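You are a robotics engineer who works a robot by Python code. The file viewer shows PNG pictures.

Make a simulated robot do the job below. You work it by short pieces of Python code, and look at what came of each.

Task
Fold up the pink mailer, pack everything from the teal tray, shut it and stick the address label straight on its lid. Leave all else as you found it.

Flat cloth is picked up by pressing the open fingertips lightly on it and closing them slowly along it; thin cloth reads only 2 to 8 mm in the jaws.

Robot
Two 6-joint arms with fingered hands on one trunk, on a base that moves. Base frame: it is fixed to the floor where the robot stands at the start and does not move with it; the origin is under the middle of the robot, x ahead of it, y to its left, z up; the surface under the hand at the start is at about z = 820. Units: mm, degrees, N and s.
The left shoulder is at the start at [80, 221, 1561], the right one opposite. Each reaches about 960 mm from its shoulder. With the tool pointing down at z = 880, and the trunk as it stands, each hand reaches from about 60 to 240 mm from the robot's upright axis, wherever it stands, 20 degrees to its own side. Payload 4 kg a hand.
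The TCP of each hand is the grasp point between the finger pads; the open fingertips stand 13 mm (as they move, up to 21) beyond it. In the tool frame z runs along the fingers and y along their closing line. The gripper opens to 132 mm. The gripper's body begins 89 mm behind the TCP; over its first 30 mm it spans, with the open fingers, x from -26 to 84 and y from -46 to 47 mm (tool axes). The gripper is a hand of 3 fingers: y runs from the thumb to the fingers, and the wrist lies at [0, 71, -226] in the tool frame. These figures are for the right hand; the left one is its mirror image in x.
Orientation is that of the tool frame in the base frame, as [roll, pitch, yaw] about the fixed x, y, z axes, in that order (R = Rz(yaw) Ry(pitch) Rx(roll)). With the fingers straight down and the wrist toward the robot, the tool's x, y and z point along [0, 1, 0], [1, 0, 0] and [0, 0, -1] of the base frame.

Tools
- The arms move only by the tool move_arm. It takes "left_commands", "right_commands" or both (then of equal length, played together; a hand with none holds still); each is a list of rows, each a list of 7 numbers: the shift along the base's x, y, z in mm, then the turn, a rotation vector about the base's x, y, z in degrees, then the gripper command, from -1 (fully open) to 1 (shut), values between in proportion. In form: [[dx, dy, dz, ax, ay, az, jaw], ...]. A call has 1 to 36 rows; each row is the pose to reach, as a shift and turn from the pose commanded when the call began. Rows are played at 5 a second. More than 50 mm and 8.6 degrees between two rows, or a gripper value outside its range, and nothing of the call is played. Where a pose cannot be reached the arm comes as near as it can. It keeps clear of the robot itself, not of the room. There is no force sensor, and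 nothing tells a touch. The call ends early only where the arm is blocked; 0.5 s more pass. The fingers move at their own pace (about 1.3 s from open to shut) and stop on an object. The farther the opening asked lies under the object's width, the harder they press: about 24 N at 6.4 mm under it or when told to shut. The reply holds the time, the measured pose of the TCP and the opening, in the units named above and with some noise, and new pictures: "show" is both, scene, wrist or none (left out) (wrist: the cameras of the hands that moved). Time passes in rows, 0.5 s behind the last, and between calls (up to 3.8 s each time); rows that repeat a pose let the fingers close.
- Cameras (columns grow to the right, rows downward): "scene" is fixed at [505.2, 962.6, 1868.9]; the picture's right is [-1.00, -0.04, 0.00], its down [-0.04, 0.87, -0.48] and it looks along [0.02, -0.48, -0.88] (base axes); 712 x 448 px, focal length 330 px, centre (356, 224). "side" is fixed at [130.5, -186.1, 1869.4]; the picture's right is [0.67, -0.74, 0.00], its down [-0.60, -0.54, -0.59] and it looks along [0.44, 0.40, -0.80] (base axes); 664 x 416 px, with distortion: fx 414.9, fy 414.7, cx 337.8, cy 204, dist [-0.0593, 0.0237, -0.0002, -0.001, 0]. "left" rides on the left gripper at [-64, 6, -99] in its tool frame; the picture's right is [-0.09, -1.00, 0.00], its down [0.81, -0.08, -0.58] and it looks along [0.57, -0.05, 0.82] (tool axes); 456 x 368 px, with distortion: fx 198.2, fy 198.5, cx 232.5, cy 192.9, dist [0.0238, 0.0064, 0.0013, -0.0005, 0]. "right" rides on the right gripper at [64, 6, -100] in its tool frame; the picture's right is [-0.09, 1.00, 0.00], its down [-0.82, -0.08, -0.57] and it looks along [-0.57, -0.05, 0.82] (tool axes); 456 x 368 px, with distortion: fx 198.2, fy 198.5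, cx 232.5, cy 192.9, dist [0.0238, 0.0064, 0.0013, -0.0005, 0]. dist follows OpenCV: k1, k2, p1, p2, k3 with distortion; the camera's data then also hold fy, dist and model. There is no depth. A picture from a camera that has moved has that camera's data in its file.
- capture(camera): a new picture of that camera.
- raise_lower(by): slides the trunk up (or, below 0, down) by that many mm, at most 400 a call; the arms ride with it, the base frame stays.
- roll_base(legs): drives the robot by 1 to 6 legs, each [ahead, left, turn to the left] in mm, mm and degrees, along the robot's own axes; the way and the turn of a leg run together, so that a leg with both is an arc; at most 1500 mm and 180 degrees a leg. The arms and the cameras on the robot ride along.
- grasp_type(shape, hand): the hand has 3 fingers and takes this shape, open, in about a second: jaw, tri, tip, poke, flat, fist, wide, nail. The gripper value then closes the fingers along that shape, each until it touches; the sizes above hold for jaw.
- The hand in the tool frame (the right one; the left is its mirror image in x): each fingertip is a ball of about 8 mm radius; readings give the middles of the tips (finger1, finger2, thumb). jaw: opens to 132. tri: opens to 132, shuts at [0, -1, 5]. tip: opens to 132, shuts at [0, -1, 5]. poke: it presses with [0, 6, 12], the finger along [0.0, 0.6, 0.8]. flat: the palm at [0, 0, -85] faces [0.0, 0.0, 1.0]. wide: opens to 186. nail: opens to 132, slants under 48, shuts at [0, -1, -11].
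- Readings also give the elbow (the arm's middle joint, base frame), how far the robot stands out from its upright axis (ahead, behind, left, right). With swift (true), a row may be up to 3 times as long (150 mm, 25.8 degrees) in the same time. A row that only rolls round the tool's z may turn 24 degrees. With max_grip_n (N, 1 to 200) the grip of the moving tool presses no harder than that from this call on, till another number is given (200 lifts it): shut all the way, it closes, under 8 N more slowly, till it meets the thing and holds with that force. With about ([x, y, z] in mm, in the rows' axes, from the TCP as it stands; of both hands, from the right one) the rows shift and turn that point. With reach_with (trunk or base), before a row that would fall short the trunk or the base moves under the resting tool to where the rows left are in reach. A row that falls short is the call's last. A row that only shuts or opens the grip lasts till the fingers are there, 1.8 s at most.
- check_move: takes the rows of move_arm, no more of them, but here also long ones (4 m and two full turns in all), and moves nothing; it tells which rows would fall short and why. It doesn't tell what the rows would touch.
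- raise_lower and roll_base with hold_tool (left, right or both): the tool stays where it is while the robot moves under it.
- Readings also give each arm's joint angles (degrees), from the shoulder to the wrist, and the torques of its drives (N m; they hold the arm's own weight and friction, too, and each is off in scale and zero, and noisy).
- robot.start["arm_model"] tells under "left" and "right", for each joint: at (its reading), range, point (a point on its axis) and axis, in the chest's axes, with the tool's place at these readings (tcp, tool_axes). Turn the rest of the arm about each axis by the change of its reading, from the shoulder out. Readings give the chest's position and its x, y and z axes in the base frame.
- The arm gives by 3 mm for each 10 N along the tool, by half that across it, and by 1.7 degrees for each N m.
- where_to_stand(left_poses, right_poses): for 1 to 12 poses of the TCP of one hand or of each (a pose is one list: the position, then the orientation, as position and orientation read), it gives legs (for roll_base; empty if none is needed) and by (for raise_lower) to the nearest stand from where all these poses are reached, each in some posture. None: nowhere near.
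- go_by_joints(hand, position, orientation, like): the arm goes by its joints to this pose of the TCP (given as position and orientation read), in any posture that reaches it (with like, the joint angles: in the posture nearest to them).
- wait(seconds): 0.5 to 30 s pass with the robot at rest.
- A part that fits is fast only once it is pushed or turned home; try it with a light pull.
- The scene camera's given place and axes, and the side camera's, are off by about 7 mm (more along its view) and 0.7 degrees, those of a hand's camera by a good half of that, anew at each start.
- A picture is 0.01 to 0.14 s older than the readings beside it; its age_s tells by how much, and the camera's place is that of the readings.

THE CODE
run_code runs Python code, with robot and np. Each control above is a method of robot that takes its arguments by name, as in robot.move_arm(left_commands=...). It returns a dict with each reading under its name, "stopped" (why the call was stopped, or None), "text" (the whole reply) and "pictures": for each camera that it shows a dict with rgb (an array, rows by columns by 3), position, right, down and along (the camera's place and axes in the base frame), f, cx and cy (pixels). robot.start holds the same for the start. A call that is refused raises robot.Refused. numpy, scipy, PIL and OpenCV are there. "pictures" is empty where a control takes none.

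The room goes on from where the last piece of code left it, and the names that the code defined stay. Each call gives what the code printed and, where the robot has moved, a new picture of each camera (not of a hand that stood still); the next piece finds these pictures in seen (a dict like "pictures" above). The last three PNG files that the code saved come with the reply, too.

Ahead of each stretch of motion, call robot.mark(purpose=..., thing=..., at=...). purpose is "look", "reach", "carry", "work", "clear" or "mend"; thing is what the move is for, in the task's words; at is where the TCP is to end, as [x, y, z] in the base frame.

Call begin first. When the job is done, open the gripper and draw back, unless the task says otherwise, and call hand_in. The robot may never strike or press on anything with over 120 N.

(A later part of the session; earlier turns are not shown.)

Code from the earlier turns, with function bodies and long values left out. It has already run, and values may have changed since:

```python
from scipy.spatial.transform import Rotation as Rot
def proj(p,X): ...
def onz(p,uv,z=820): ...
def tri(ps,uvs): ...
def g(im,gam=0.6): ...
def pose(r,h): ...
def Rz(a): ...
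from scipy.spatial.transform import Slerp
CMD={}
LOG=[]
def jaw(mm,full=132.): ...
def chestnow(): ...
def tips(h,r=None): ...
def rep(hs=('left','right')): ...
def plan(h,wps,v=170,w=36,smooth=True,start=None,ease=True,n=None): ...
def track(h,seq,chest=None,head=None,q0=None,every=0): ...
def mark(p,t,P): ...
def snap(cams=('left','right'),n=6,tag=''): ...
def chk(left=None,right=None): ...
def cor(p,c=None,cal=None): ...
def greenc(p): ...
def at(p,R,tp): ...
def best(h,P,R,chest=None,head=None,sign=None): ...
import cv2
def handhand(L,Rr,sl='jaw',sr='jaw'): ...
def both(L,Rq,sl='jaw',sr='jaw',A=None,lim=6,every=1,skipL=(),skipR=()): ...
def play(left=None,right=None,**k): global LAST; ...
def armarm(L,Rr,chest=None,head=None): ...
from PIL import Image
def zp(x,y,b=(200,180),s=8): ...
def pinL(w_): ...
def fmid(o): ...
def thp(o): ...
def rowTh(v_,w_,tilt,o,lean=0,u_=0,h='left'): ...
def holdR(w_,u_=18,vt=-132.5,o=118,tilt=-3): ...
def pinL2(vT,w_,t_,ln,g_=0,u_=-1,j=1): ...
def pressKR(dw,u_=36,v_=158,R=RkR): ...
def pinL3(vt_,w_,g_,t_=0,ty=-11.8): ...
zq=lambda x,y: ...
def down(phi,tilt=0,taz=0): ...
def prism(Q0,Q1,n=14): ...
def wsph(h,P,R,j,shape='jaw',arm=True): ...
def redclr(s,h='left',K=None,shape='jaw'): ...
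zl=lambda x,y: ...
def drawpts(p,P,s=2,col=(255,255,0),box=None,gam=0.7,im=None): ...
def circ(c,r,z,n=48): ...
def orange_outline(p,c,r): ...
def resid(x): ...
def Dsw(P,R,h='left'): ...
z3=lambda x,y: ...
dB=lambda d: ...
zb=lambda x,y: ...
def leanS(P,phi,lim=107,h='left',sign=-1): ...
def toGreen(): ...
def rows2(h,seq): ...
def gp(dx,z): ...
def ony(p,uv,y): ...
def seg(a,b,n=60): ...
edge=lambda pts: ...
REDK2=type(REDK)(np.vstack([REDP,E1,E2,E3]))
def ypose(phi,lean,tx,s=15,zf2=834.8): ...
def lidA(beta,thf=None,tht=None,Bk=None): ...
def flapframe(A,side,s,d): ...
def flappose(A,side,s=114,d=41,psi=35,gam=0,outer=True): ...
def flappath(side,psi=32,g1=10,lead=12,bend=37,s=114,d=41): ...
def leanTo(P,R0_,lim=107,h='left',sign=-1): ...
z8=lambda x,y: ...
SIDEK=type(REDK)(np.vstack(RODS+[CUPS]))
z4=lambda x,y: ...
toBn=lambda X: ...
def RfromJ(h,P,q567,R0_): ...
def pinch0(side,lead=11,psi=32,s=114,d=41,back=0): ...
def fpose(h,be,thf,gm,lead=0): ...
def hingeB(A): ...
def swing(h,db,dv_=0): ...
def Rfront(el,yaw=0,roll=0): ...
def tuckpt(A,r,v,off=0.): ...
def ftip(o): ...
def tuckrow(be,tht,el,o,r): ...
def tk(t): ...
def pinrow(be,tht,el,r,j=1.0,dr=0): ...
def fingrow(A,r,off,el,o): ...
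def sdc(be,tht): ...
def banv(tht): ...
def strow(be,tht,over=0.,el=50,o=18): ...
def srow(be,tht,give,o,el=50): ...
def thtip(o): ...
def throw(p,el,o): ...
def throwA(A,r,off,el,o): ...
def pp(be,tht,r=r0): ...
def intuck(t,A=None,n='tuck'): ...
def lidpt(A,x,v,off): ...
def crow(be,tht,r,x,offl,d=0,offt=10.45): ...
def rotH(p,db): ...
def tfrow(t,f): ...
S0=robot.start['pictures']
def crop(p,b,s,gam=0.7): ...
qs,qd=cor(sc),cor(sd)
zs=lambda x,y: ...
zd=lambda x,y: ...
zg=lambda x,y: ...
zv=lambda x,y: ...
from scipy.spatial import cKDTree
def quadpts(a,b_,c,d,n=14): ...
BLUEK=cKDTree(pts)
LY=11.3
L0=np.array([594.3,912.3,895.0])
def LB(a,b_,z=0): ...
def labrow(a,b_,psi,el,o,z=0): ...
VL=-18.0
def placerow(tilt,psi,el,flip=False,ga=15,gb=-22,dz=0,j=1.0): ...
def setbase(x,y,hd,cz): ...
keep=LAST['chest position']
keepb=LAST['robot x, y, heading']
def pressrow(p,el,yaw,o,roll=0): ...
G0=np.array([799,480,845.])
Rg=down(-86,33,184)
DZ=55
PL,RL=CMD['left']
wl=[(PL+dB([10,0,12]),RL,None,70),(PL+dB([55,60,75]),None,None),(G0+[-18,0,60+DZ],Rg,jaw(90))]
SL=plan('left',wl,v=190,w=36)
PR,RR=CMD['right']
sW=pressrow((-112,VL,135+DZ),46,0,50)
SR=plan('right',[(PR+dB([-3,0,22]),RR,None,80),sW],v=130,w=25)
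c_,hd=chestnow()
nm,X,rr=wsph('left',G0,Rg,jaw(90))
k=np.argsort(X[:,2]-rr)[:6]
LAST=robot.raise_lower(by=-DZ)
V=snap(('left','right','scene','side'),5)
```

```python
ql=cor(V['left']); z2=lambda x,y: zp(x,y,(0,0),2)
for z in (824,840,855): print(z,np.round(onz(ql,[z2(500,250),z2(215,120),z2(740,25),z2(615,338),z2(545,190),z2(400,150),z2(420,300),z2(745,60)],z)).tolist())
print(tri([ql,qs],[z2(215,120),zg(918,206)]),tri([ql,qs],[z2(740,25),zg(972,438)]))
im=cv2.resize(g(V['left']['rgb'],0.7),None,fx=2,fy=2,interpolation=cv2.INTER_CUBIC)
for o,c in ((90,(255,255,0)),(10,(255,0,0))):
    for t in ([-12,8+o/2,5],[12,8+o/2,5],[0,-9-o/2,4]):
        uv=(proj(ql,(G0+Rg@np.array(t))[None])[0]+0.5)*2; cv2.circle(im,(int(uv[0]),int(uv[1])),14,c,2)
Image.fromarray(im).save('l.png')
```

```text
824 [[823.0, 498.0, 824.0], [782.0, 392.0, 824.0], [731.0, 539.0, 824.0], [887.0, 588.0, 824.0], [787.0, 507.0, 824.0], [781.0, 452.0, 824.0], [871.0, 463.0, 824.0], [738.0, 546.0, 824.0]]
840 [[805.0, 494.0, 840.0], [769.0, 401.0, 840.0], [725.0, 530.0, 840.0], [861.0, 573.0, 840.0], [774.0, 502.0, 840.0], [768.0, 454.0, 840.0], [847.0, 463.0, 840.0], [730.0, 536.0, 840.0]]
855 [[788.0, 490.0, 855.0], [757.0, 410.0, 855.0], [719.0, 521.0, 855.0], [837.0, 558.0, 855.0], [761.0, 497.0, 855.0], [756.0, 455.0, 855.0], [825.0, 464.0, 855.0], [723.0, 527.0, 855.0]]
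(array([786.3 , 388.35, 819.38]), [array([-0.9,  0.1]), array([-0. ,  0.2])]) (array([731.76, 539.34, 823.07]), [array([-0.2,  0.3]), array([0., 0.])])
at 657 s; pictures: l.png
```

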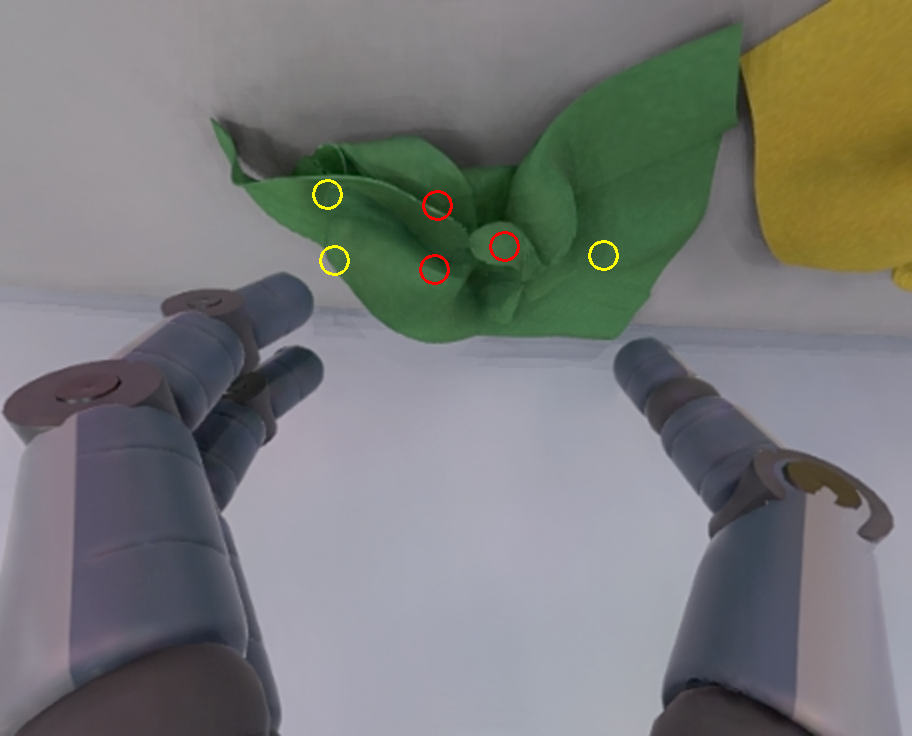

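```python
Rg2=Rot.from_rotvec([-3,0,0],degrees=True).as_matrix()@Rg
G1=G0+[-2,2,0]
nm,X,rr=wsph('left',G1,Rg2,jaw(90)); print([(n,round(X[i,2]-rr[i]-822)) for i,n in enumerate(nm) if 'tip' in n])
S1=plan('left',[(G1+[-4,0,14],Rg2,None,110),(G1,Rg2,None,45)])
S1+=[(G1+[0,0,z],Rg2,j) for z,j in ((0,0.0),(0,0.35),(0.5,0.7),(1,1.0))]
if chk(S1):
    mark('mend','green cloth: take hold of it',G1)
    play(S1); rep(('left',))
    p=snap(('left',),3)['left']; Image.fromarray(cv2.resize(g(p['rgb'],0.7),None,fx=2,fy=2,interpolation=cv2.INTER_CUBIC)).save('l.png')
```

```text
[('f1tip', 7), ('f2tip', 20), ('thtip', 9)]
check: ok
t 659.9 stopped None chest [49.3, 201.2, 1438.2]
left tcpB [303.9 220.3  18.3] err [ 2.5 -1.2 -5.7] [0.  0.1 0.1] open 32.9 jaw
   tips tool [[-12.3, 28.2, 4.0], [11.8, 24.6, 5.1], [-0.6, -25.7, 4.4]] 
   tips box [[294.7, 191.9, 9.8], [315.8, 195.4, 21.6], [306.7, 245.6, 13.0]]
   q [-7.3, 36.9, 0.0, 38.5, -48.8, -59.3, -51.3] tau [-1.12, 20.1, -1.32, 6.5, -0.6, 0.23, -0.05]
at 662 s; pictures: scene, left, side, l.png
```

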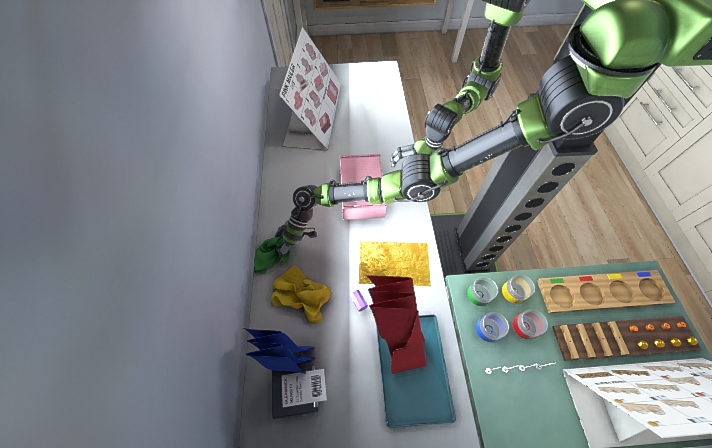

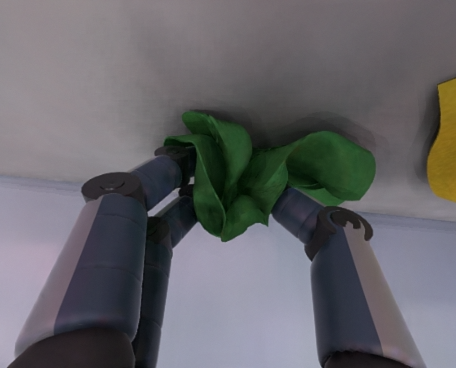

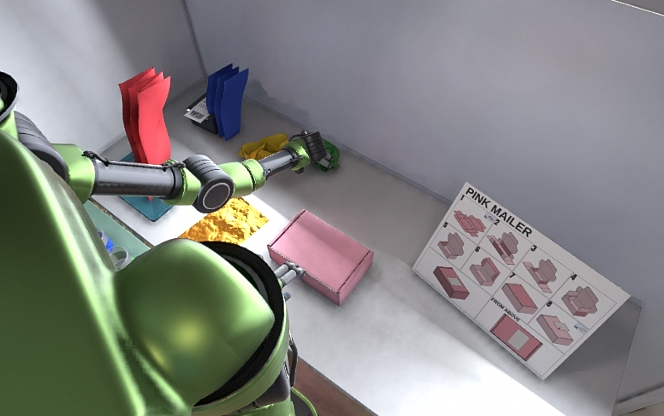

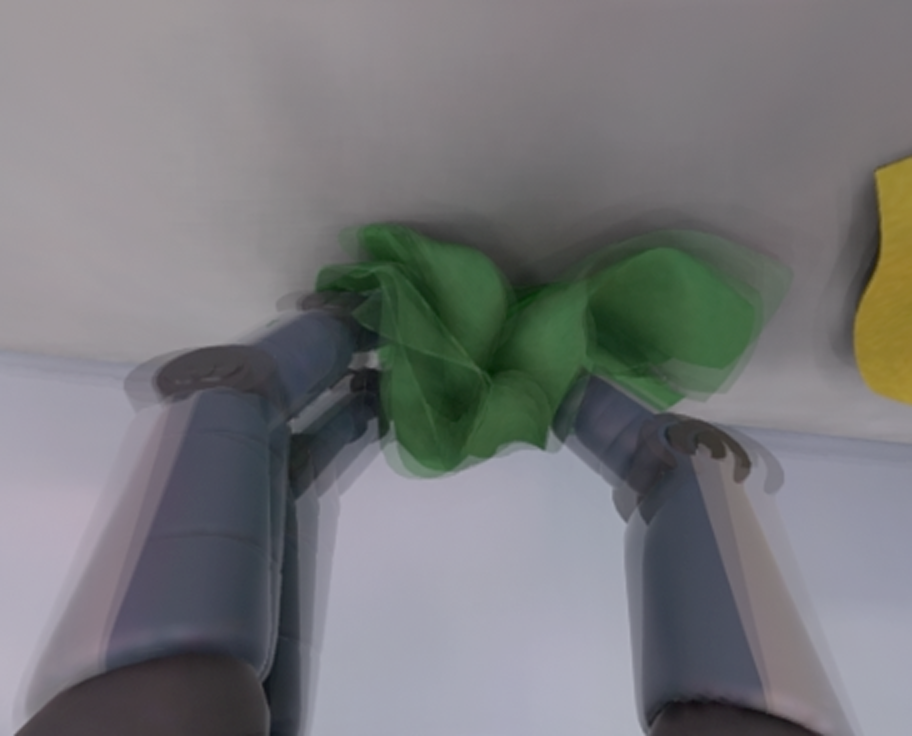

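```python
G2=G1+[-33,-57,4]
S1=plan('left',[(G1+[-8,-14,12],Rg2,1.0),(G2+[4,8,8],Rg2,1.0),(G2,Rg2,1.0)],v=70)
S2=[(G2,Rg2,jaw(64))]
S3=plan('left',[(G2+[-8,0,22],Rg2,jaw(70),70),(G2+[-45,15,85],Rg2,jaw(60))],v=130,start=S2[-1])
if chk(S1+S2+S3):
    mark('mend','green cloth: put it back where it lay',G2)
    play(S1+S2); rep(('left',))
    mark('clear','green cloth',S3[-1][0])
    play(S3); rep(('left',))
    V=snap(('left','scene','side'),4); Image.fromarray(cv2.resize(g(V['left']['rgb'],0.7),None,fx=2,fy=2,interpolation=cv2.INTER_CUBIC)).save('l.png')
    Image.fromarray(np.hstack([crop(S0['scene'],(240,190,345,330),6),crop(V['scene'],(240,190,345,330),6)])).save('a.png'); print(greenc(V['scene']))
```

```text
check: ok
t 664.4 stopped None chest [49.2, 201.0, 1438.2]
left tcpB [264.  168.4  22.8] err [ 1.4  0.1 -4.2] [0.  0.1 0.1] open 64.1 jaw
   tips tool [[-11.1, 40.1, 4.8], [11.8, 39.8, 4.9], [0.0, -41.4, 3.8]] 
   tips box [[255.8, 128.1, 14.8], [275.2, 128.4, 27.1], [267.5, 209.5, 17.5]]
   q [-13.3, 29.1, 0.0, 52.3, -47.3, -67.7, -51.9] tau [-1.53, 18.01, -1.55, 6.98, -0.58, 0.21, -0.06]
t 666.1 stopped None chest [48.8, 201.1, 1438.2]
left tcpB [220.7 187.8 108. ] err [ 1.3 -0.1 -4. ] [0.  0.1 0.1] open 59.8 jaw
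   tips tool [[-11.8, 38.5, 5.3], [11.8, 38.2, 4.7], [0.3, -38.7, 3.6]] 
   tips box [[212.3, 149.1, 99.2], [231.9, 149.4, 112.4], [224.2, 226.2, 103.1]]
   q [-12.3, 19.2, 0.0, 81.9, -43.1, -81.0, -67.2] tau [-1.48, 15.89, -1.41, 7.4, -0.64, 0.28, -0.13]
(array([778.44, 474.6 , 845.  ]), 1216)
at 666 s; pictures: scene, left, side, l.png, a.png
```

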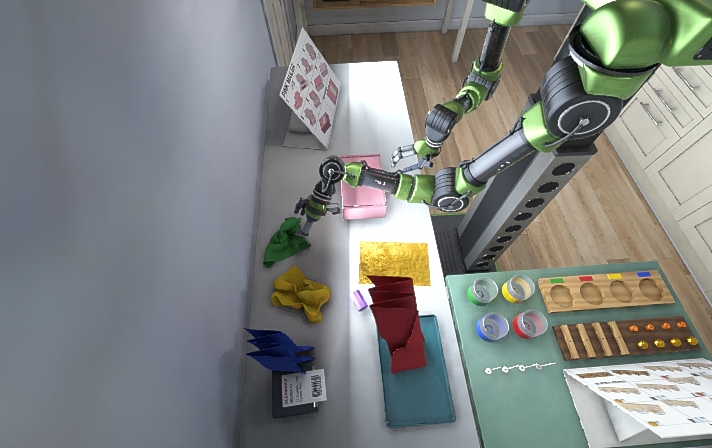

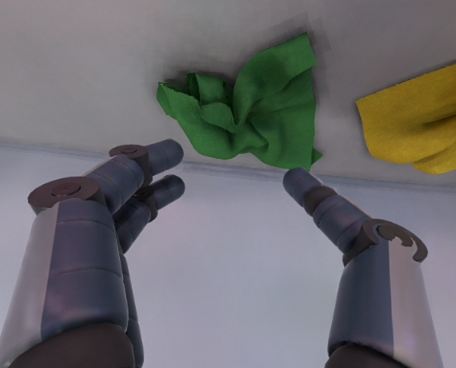

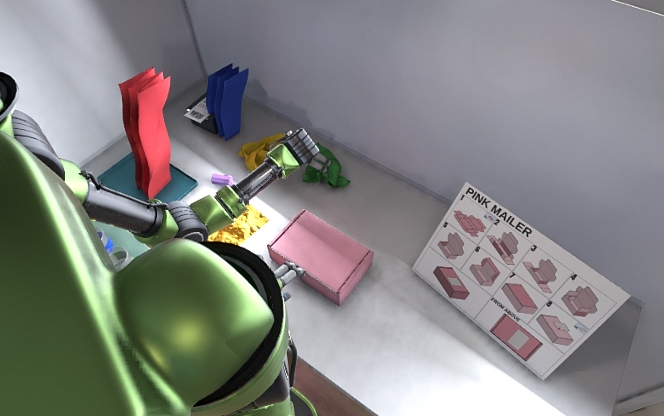

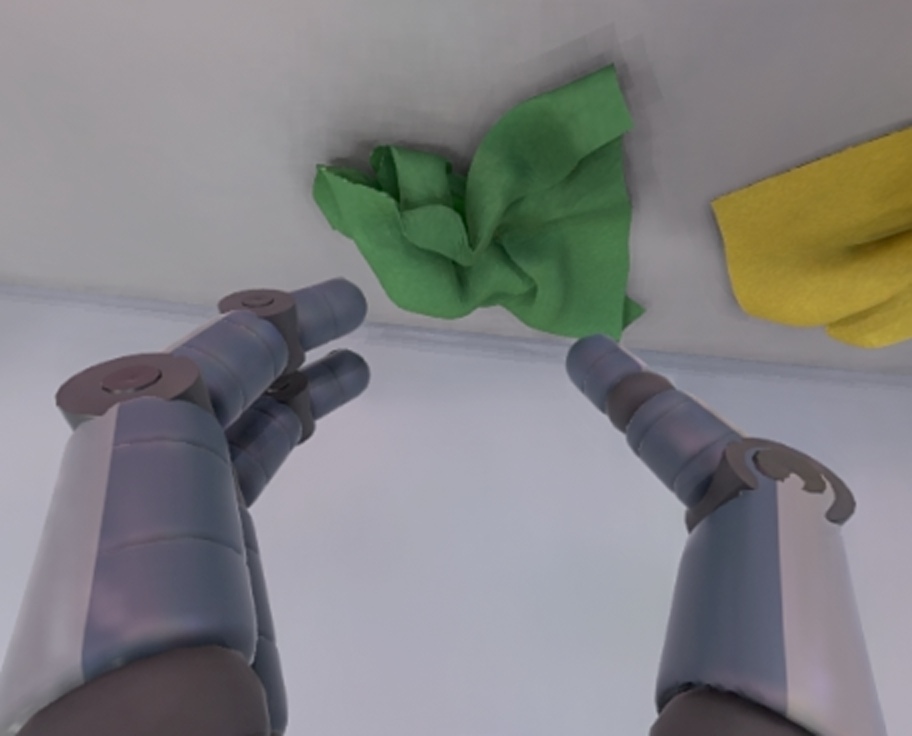

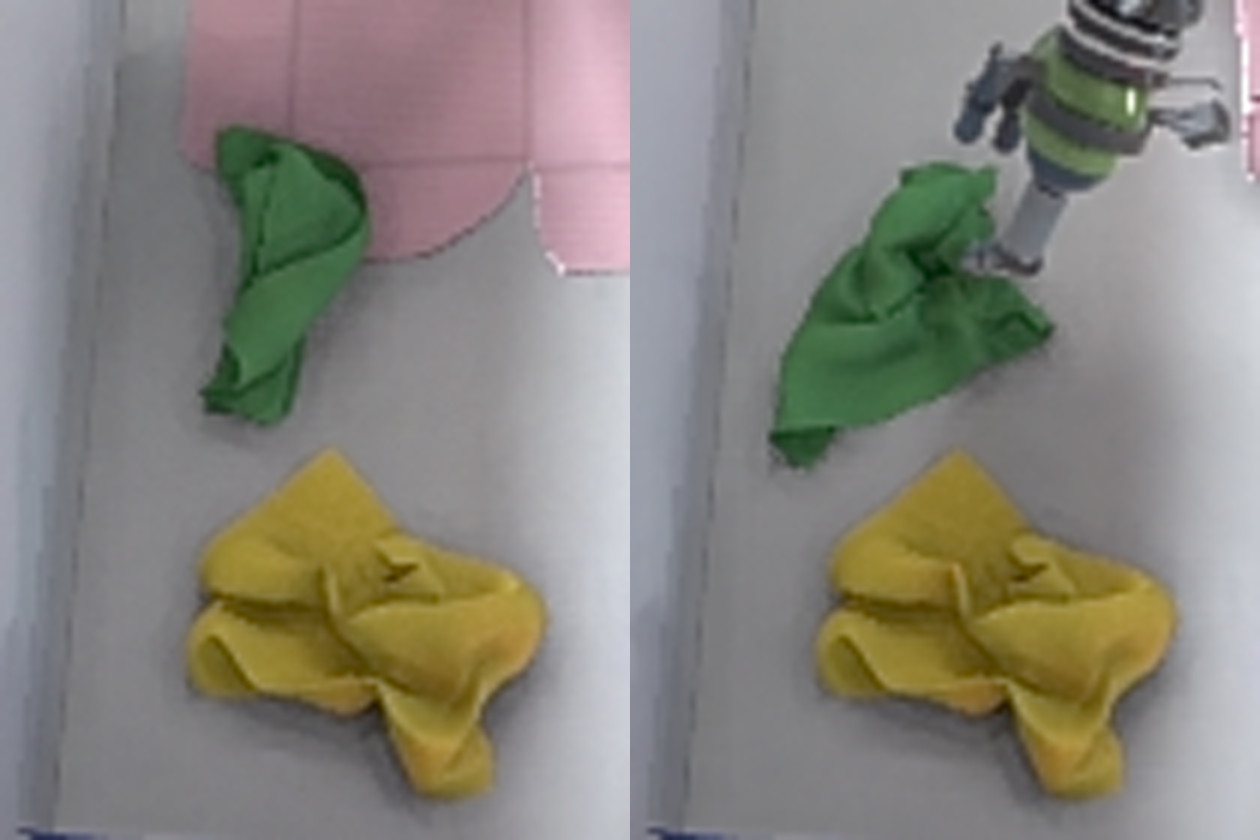

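```python
PSI,ELL=48,6
sG=labrow(15,-22,PSI,ELL,30); zt=sG[1][:,2]
pre=(sG[0]-zt*52+[0,0,3],sG[1],jaw(30))
P0,R0c=CMD['left']; print(np.degrees(Rot.from_matrix(pre[1]@R0c.T).magnitude()),P0,pre[0])
sl=Slerp([0,1],Rot.from_matrix([R0c,pre[1]]))
w=[(np.array([655,560,965.]),sl(0.4).as_matrix(),jaw(48)),(np.array([590,720,945.]),sl(0.8).as_matrix(),jaw(36)),(pre[0]-zt*45+[0,0,10],pre[1],jaw(30)),pre+(110,)]
SL=plan('left',w,v=190,w=38)
track('left',SL,every=3)
YEL=cKDTree(np.array([[x,y,z] for x in range(610,800,15) for y in range(555,745,15) for z in (850,885)]+[[x,y,850] for x in (490,505,520) for y in (640,665,690)]))
def clr3(S,shape='jaw'):
    for nm,K in (('red',REDK2),('blue',BLUEK),('side',SIDEK),('yel',YEL)):
        d=[redclr(s,K=K,shape=shape) for s in S]; i=int(np.argmin([x[0] for x in d])); print(nm,d[i],'row',i,end='; ')
    print('low',min((lambda t:(t[1][:,2]-t[2]).min())(wsph('left',*s)) for s in S).round(),'armarm',min(armarm(s,CMD['right']) for s in S))
clr3(SL); clr3([sG]); chk(SL)
```

```text
132.4681836604187 [719. 440. 934.] [584.66 845.4  904.4 ]
left 0 [-11.  18.  84. -43. -81. -65.] m 34
left 3 [ -7.  10.  95. -41. -81. -47.] m 34
left 6 [ -2.   3. 100. -39. -78. -28.] m 37
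left 9 [  4.  -1. 101. -36. -72.  -8.] m 43
left 12 [ 11.  -2.  98. -33. -64.  10.] m 49
left 15 [ 18.  -1.  92. -29. -57.  27.] m 55
left 18 [ 25.   5.  81. -26. -49.  40.] m 66
left 20 [ 26.  10.  73. -26. -46.  40.] m 60
left 21 rows, margin 33.6 max step 6.6 end [ 26.  10.  73. -26. -46.  40.]
red (49, 'f20') row 18; blue (51, 'f1tip') row 20; side (144, 'fore') row 18; yel (24, 'cam') row 20; low 855.0 armarm 226
red (30, 'wrist') row 0; blue (18, 'f1tip') row 0; side (167, 'fore') row 0; yel (24, 'cam') row 0; low 846.0 armarm 335
check: ok
at 666 s; pictures: scene, side
```

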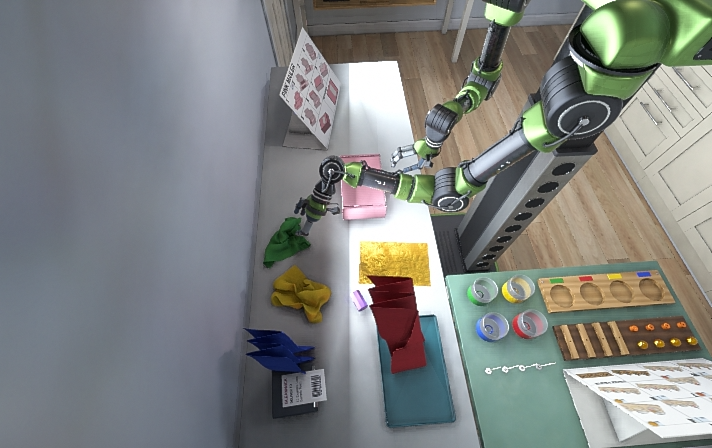

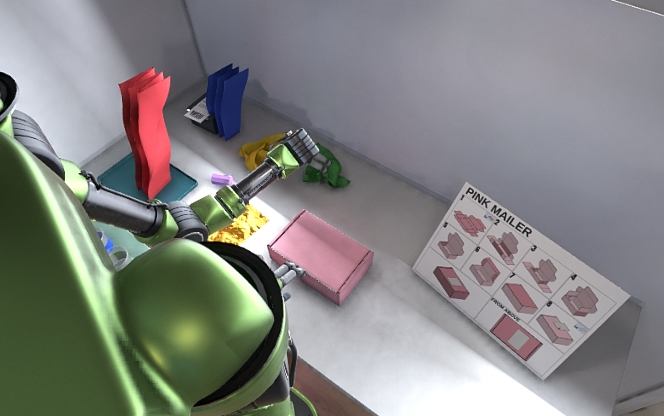

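```python
mark('reach','address label',sG[0])
play(SL); rep(('left',))
V=snap(('left','scene','side'),6); VL1=V['left']
ql=cor(V['left'])
im=cv2.resize(g(V['left']['rgb'],0.6),None,fx=3,fy=3,interpolation=cv2.INTER_CUBIC)
def mk(im,q,P,s,c=(255,0,0),b=(0,0),r=3):
    for p_ in np.atleast_2d(P):
        uv=(proj(q,p_[None])[0]+0.5-b)*s-0.5
        if np.all(np.abs(uv)<5000): cv2.circle(im,(int(round(uv[0])),int(round(uv[1]))),r,c,-1)
mk(im,ql,[LB(0,-38.2),LB(0,38.2),LB(113,-38.2,3),LB(113,38.2,3),LB(32,-38.2,2)],3); mk(im,ql,[LB(15,-22)],3,(255,255,0))
Image.fromarray(im).save('l.png')
Image.fromarray(np.hstack([crop(V['scene'],(235,295,375,430),6),crop(V['side'],(160,55,260,190),6)])).save('c.png')
```

```text
t 670.8 stopped None chest [47.6, 202.4, 1436.8]
left tcpB [130.2 607.1  78.5] err [ 1.2  1.8 -3.9] [-0.   0.1  0.2] open 31.7 jaw
   tips tool [[-12.2, 23.1, 4.2], [11.9, 23.5, 4.4], [-0.2, -25.0, 4.3]] 
   tips box [[143.9, 605.1, 101.0], [124.7, 619.7, 101.4], [131.2, 608.3, 53.2]]
   q [26.2, 9.9, 0.0, 73.1, -26.8, -45.5, 40.0] tau [-1.29, 12.9, -1.5, 7.51, -0.29, 0.54, -0.15]
at 671 s; pictures: scene, left, side, l.png, c.png
```

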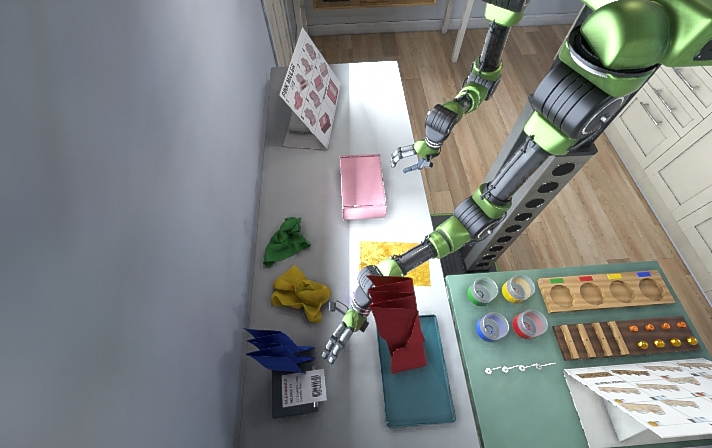

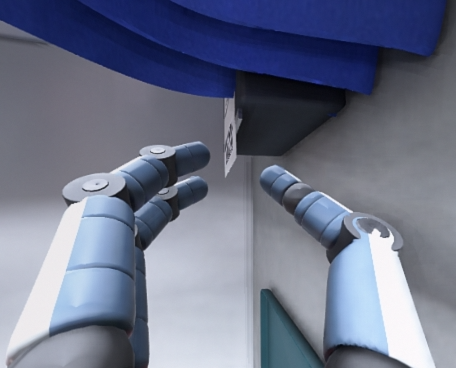

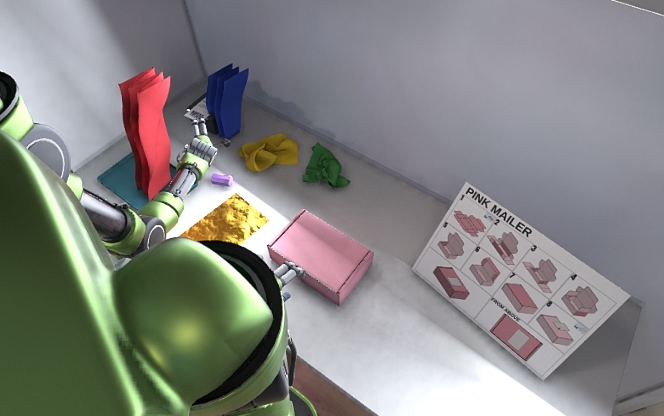

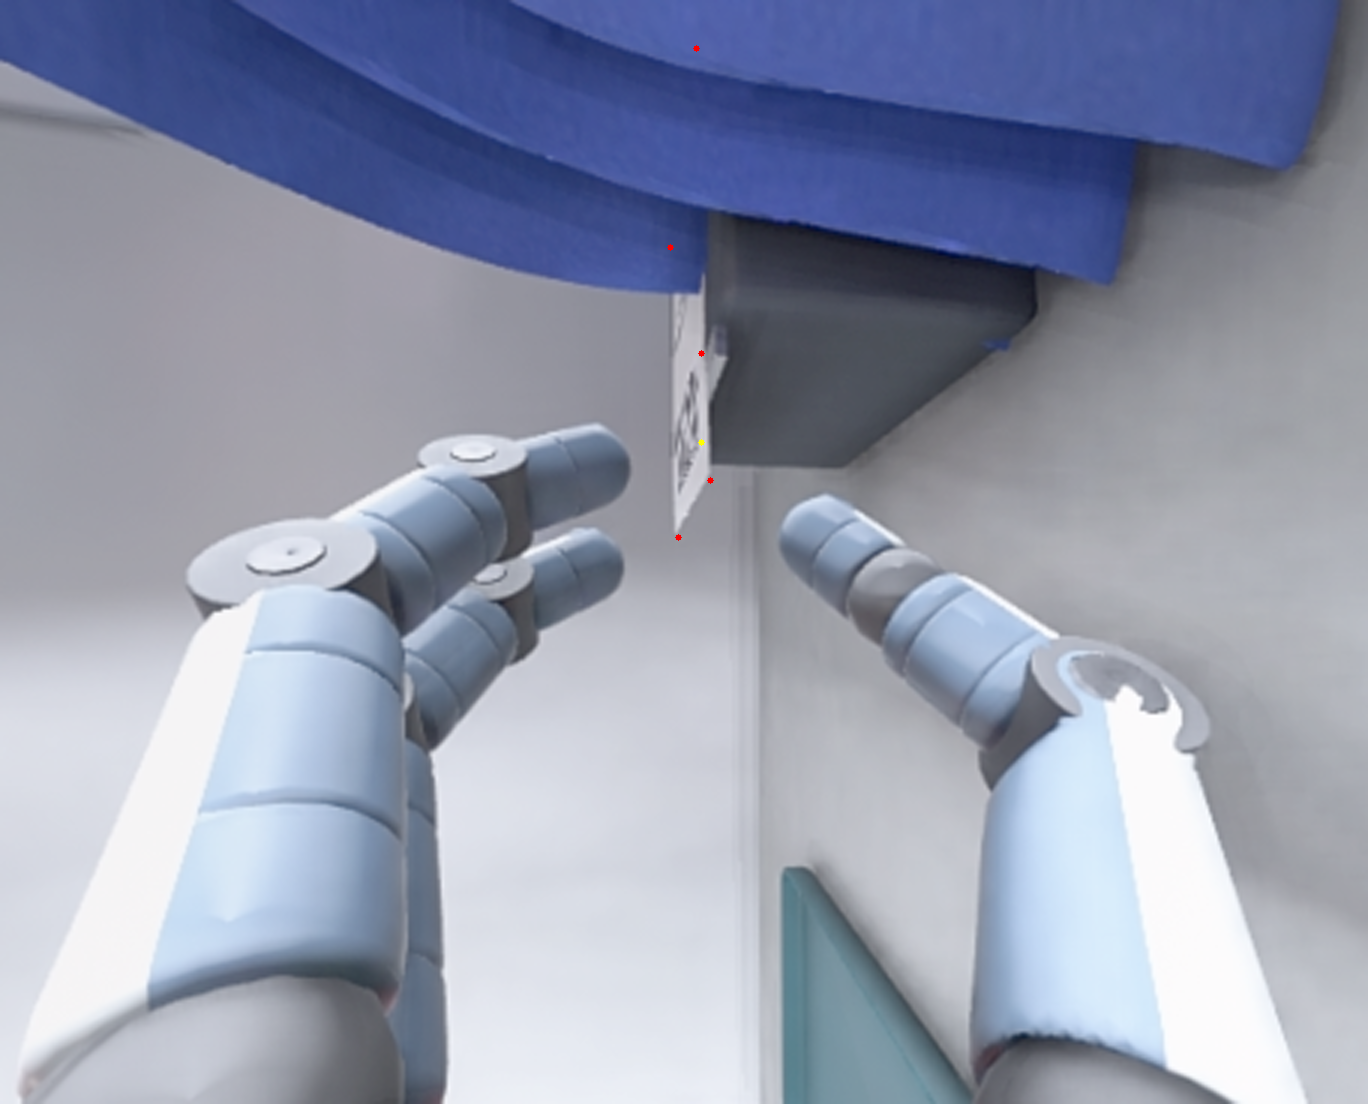

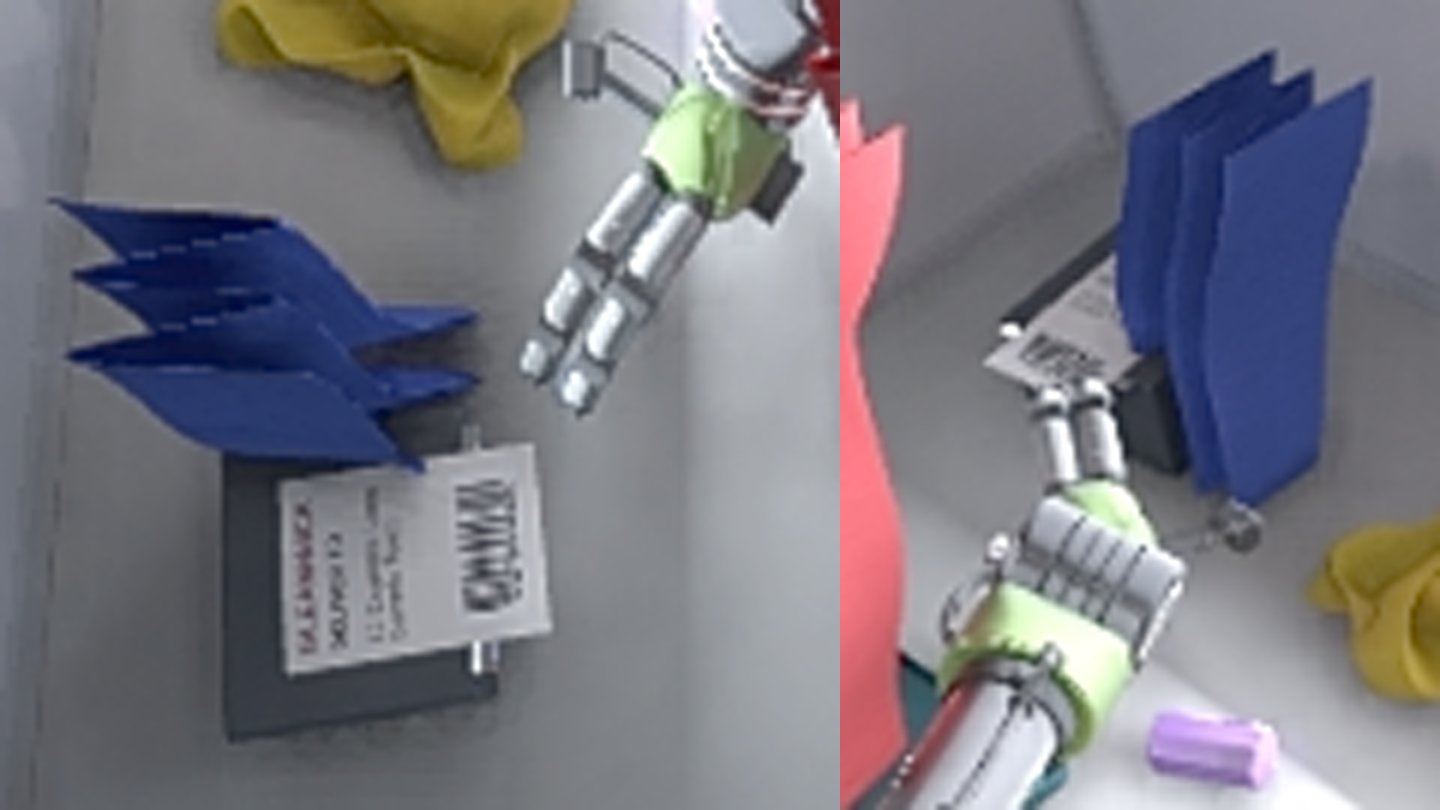

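```python
eL=pose(LAST,'left')[0]-CMD['left'][0]; print(eL)
sG=labrow(16,-21,PSI,ELL,22,z=1.0); Pg=sG[0]-eL
S1=plan('left',[(Pg-zt*18,sG[1],jaw(25)),(Pg,sG[1],jaw(20))],v=70)
S1+=[(Pg,sG[1],1.0)]
clr3(S1)
if chk(S1):
    mark('reach','address label: pinch its free end',Pg)
    play(S1,max_grip_n=10); rep(('left',))
    V=snap(('left','scene','side'),6); VL2=V['left']; ql=cor(V['left'])
    im=cv2.resize(g(V['left']['rgb'],0.6),None,fx=3,fy=3,interpolation=cv2.INTER_CUBIC)
    mk(im,ql,[LB(0,-38.2),LB(0,38.2),LB(113,-38.2,3),LB(113,38.2,3),LB(32,-38.2,2)],3); Image.fromarray(im).save('l.png')
    Image.fromarray(np.hstack([crop(V['scene'],(235,295,375,430),6),crop(V['side'],(160,55,260,190),6)])).save('c.png')
    print([np.round(Rz(LY).T@(t-L0),1) for t in tips('left')])
```

```text
[ 1.04  1.9  -3.9 ]
red (29, 'wrist') row 4; blue (17, 'f1tip') row 5; side (148, 'fore') row 0; yel (19, 'cam') row 1; low 854.0 armarm 309
check: ok
t 673.7 stopped None chest [47.6, 202.8, 1436.8]
left tcpB [161.9 647.1  74.8] err [ 2.3  1.  -4.1] [ 0.  -0.   0.1] open 0.1 jaw
   tips tool [[-11.6, 5.0, 4.7], [12.3, 7.1, 5.4], [0.0, -7.6, 3.8]] 
   tips box [[174.3, 644.3, 79.3], [155.7, 659.3, 81.3], [163.7, 649.5, 66.8]]
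   q [28.8, 18.4, 0.0, 60.9, -26.5, -41.0, 39.0] tau [-1.77, 14.11, -1.51, 6.45, -0.27, 0.47, -0.11]
[array([ 26.2, -29. ,   6.3]), array([  9. , -12.4,   8.3]), array([ 16. , -22.9,  -6.2])]
at 674 s; pictures: scene, left, side, l.png, c.png
```

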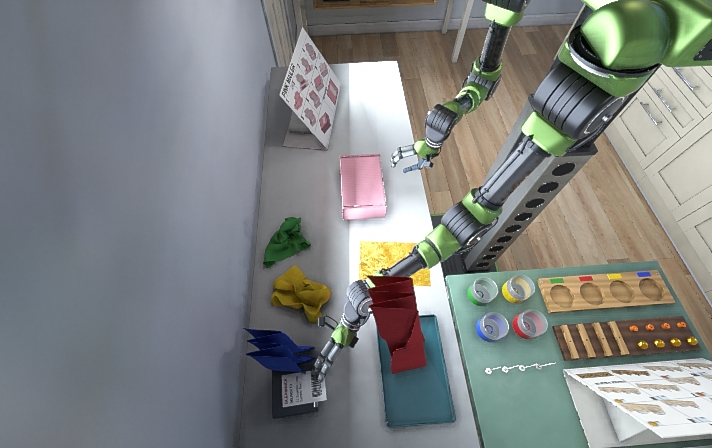

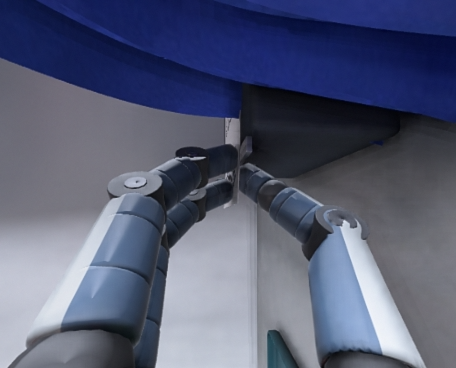

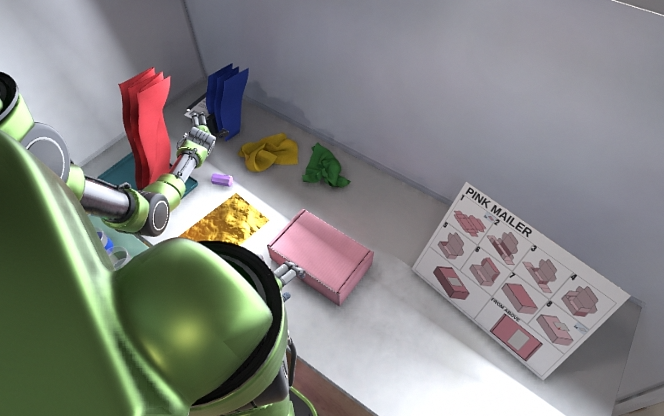

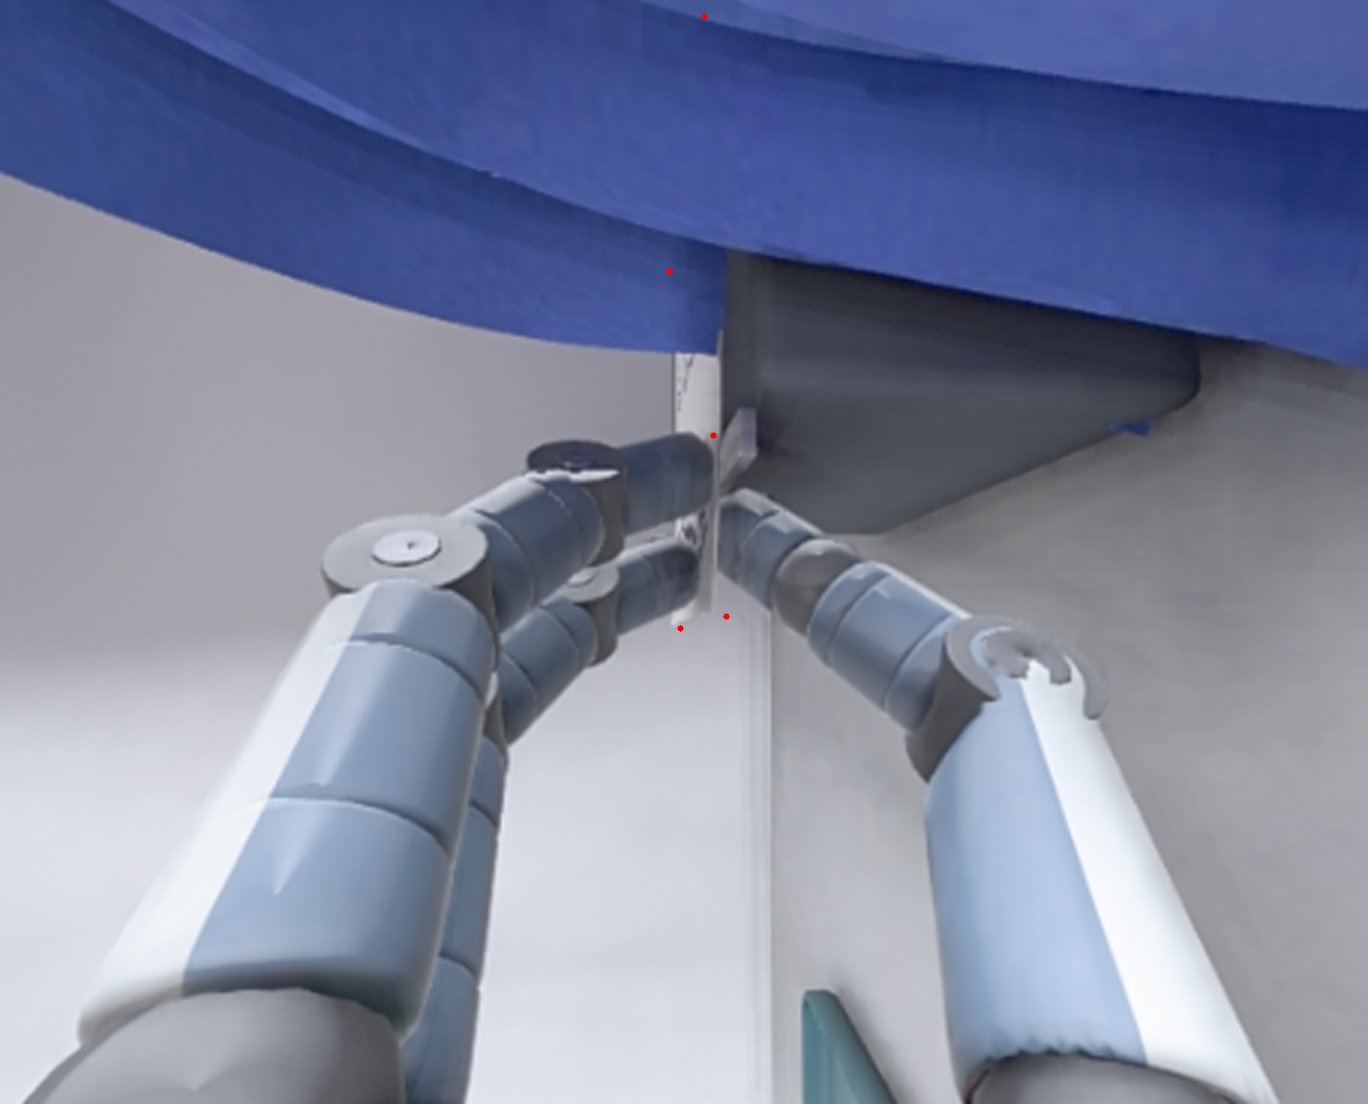

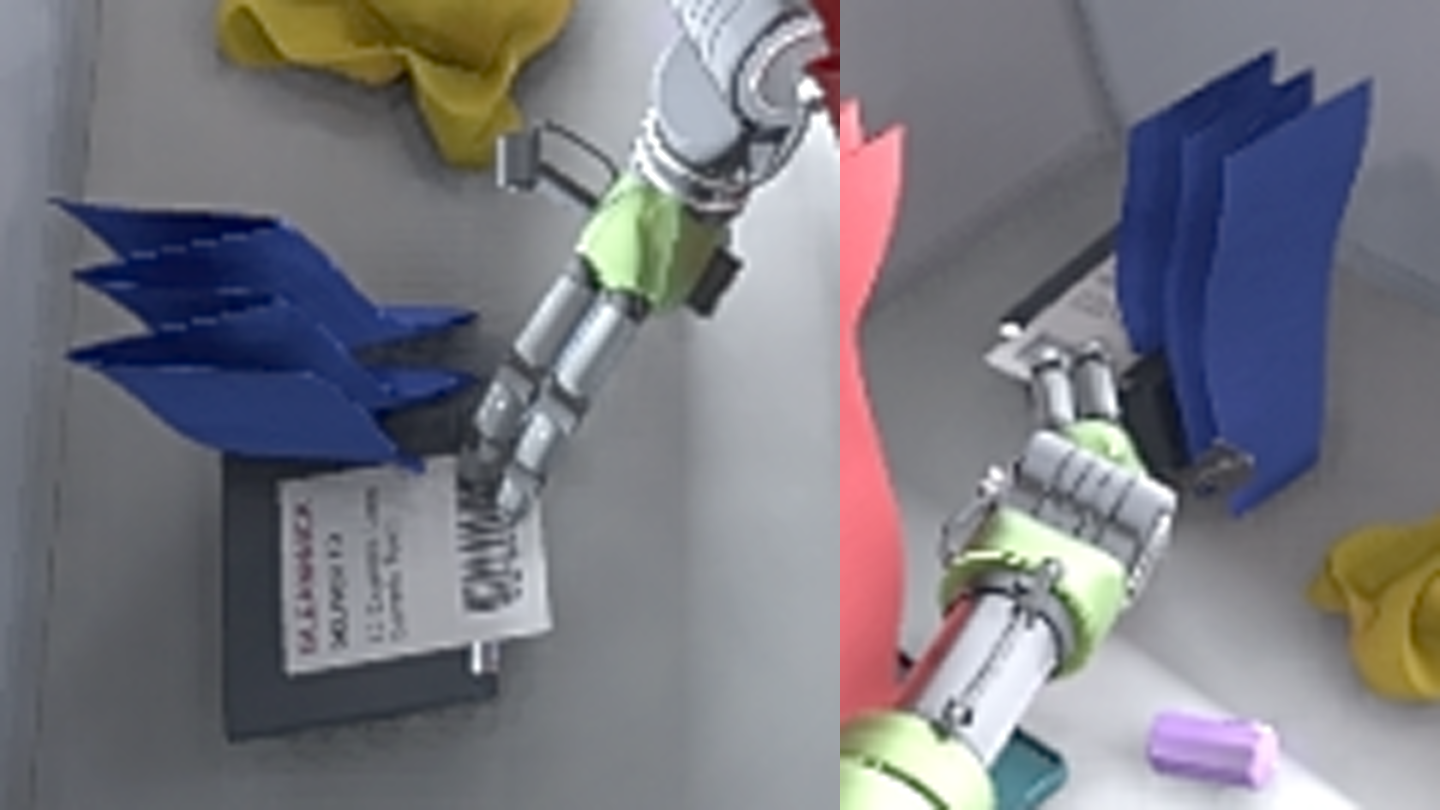

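```python
P0,R0c=CMD['left']; ax=Rz(LY)@[0,1,0]; av=Rz(LY)@[1,0,0]; TPL=np.array([0,-0.8,4.4]); C0=P0+R0c@TPL
def peel(da,db,dz,tilt,yaw=0):
    R=Rz(yaw)@Rot.from_rotvec(ax*np.radians(tilt)).as_matrix()@R0c; return (C0+av*da+ax*db+[0,0,dz]-R@TPL,R,1.0)
S1=plan('left',[peel(1.5,0,10,5),peel(3,0,24,10)],v=30,w=14); clr3(S1)
if chk(S1):
    mark('work','address label: peel it off the dispenser',S1[-1][0])
    play(S1); rep(('left',))
    V=snap(('left','scene','side'),6); VL3=V['left']; ql=cor(V['left'])
    im=cv2.resize(g(V['left']['rgb'],0.6),None,fx=3,fy=3,interpolation=cv2.INTER_CUBIC)
    mk(im,ql,[LB(0,-38.2),LB(0,38.2),LB(113,-38.2,3),LB(113,38.2,3),LB(32,-38.2,2)],3); Image.fromarray(im).save('l.png')
    Image.fromarray(np.hstack([crop(V['scene'],(235,295,375,430),6),crop(V['side'],(160,55,260,190),6)])).save('c.png')
```

```text
red (25, 'wrist') row 4; blue (17, 'f1tip') row 0; side (165, 'fore') row 0; yel (29, 'cam') row 0; low 863.0 armarm 334
check: ok
t 675.5 stopped None chest [51.0, 205.0, 1437.6]
left tcpB [166.9 648.3  98.3] err [ 4.1  2.  -5.1] [-0.4  0.1 -0.1] open 0.1 jaw
   tips tool [[-12.0, 0.0, 2.3], [11.8, 0.7, 2.0], [-0.1, -14.0, 6.7]] 
   tips box [[177.7, 642.9, 96.3], [158.9, 657.1, 100.0], [167.5, 652.1, 83.3]]
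   q [28.0, 19.8, 0.0, 67.3, -24.4, -57.1, 30.6] tau [-0.52, 22.43, -1.58, 13.83, -2.0, 1.99, 0.25]
at 675 s; pictures: scene, left, side, l.png, c.png
```

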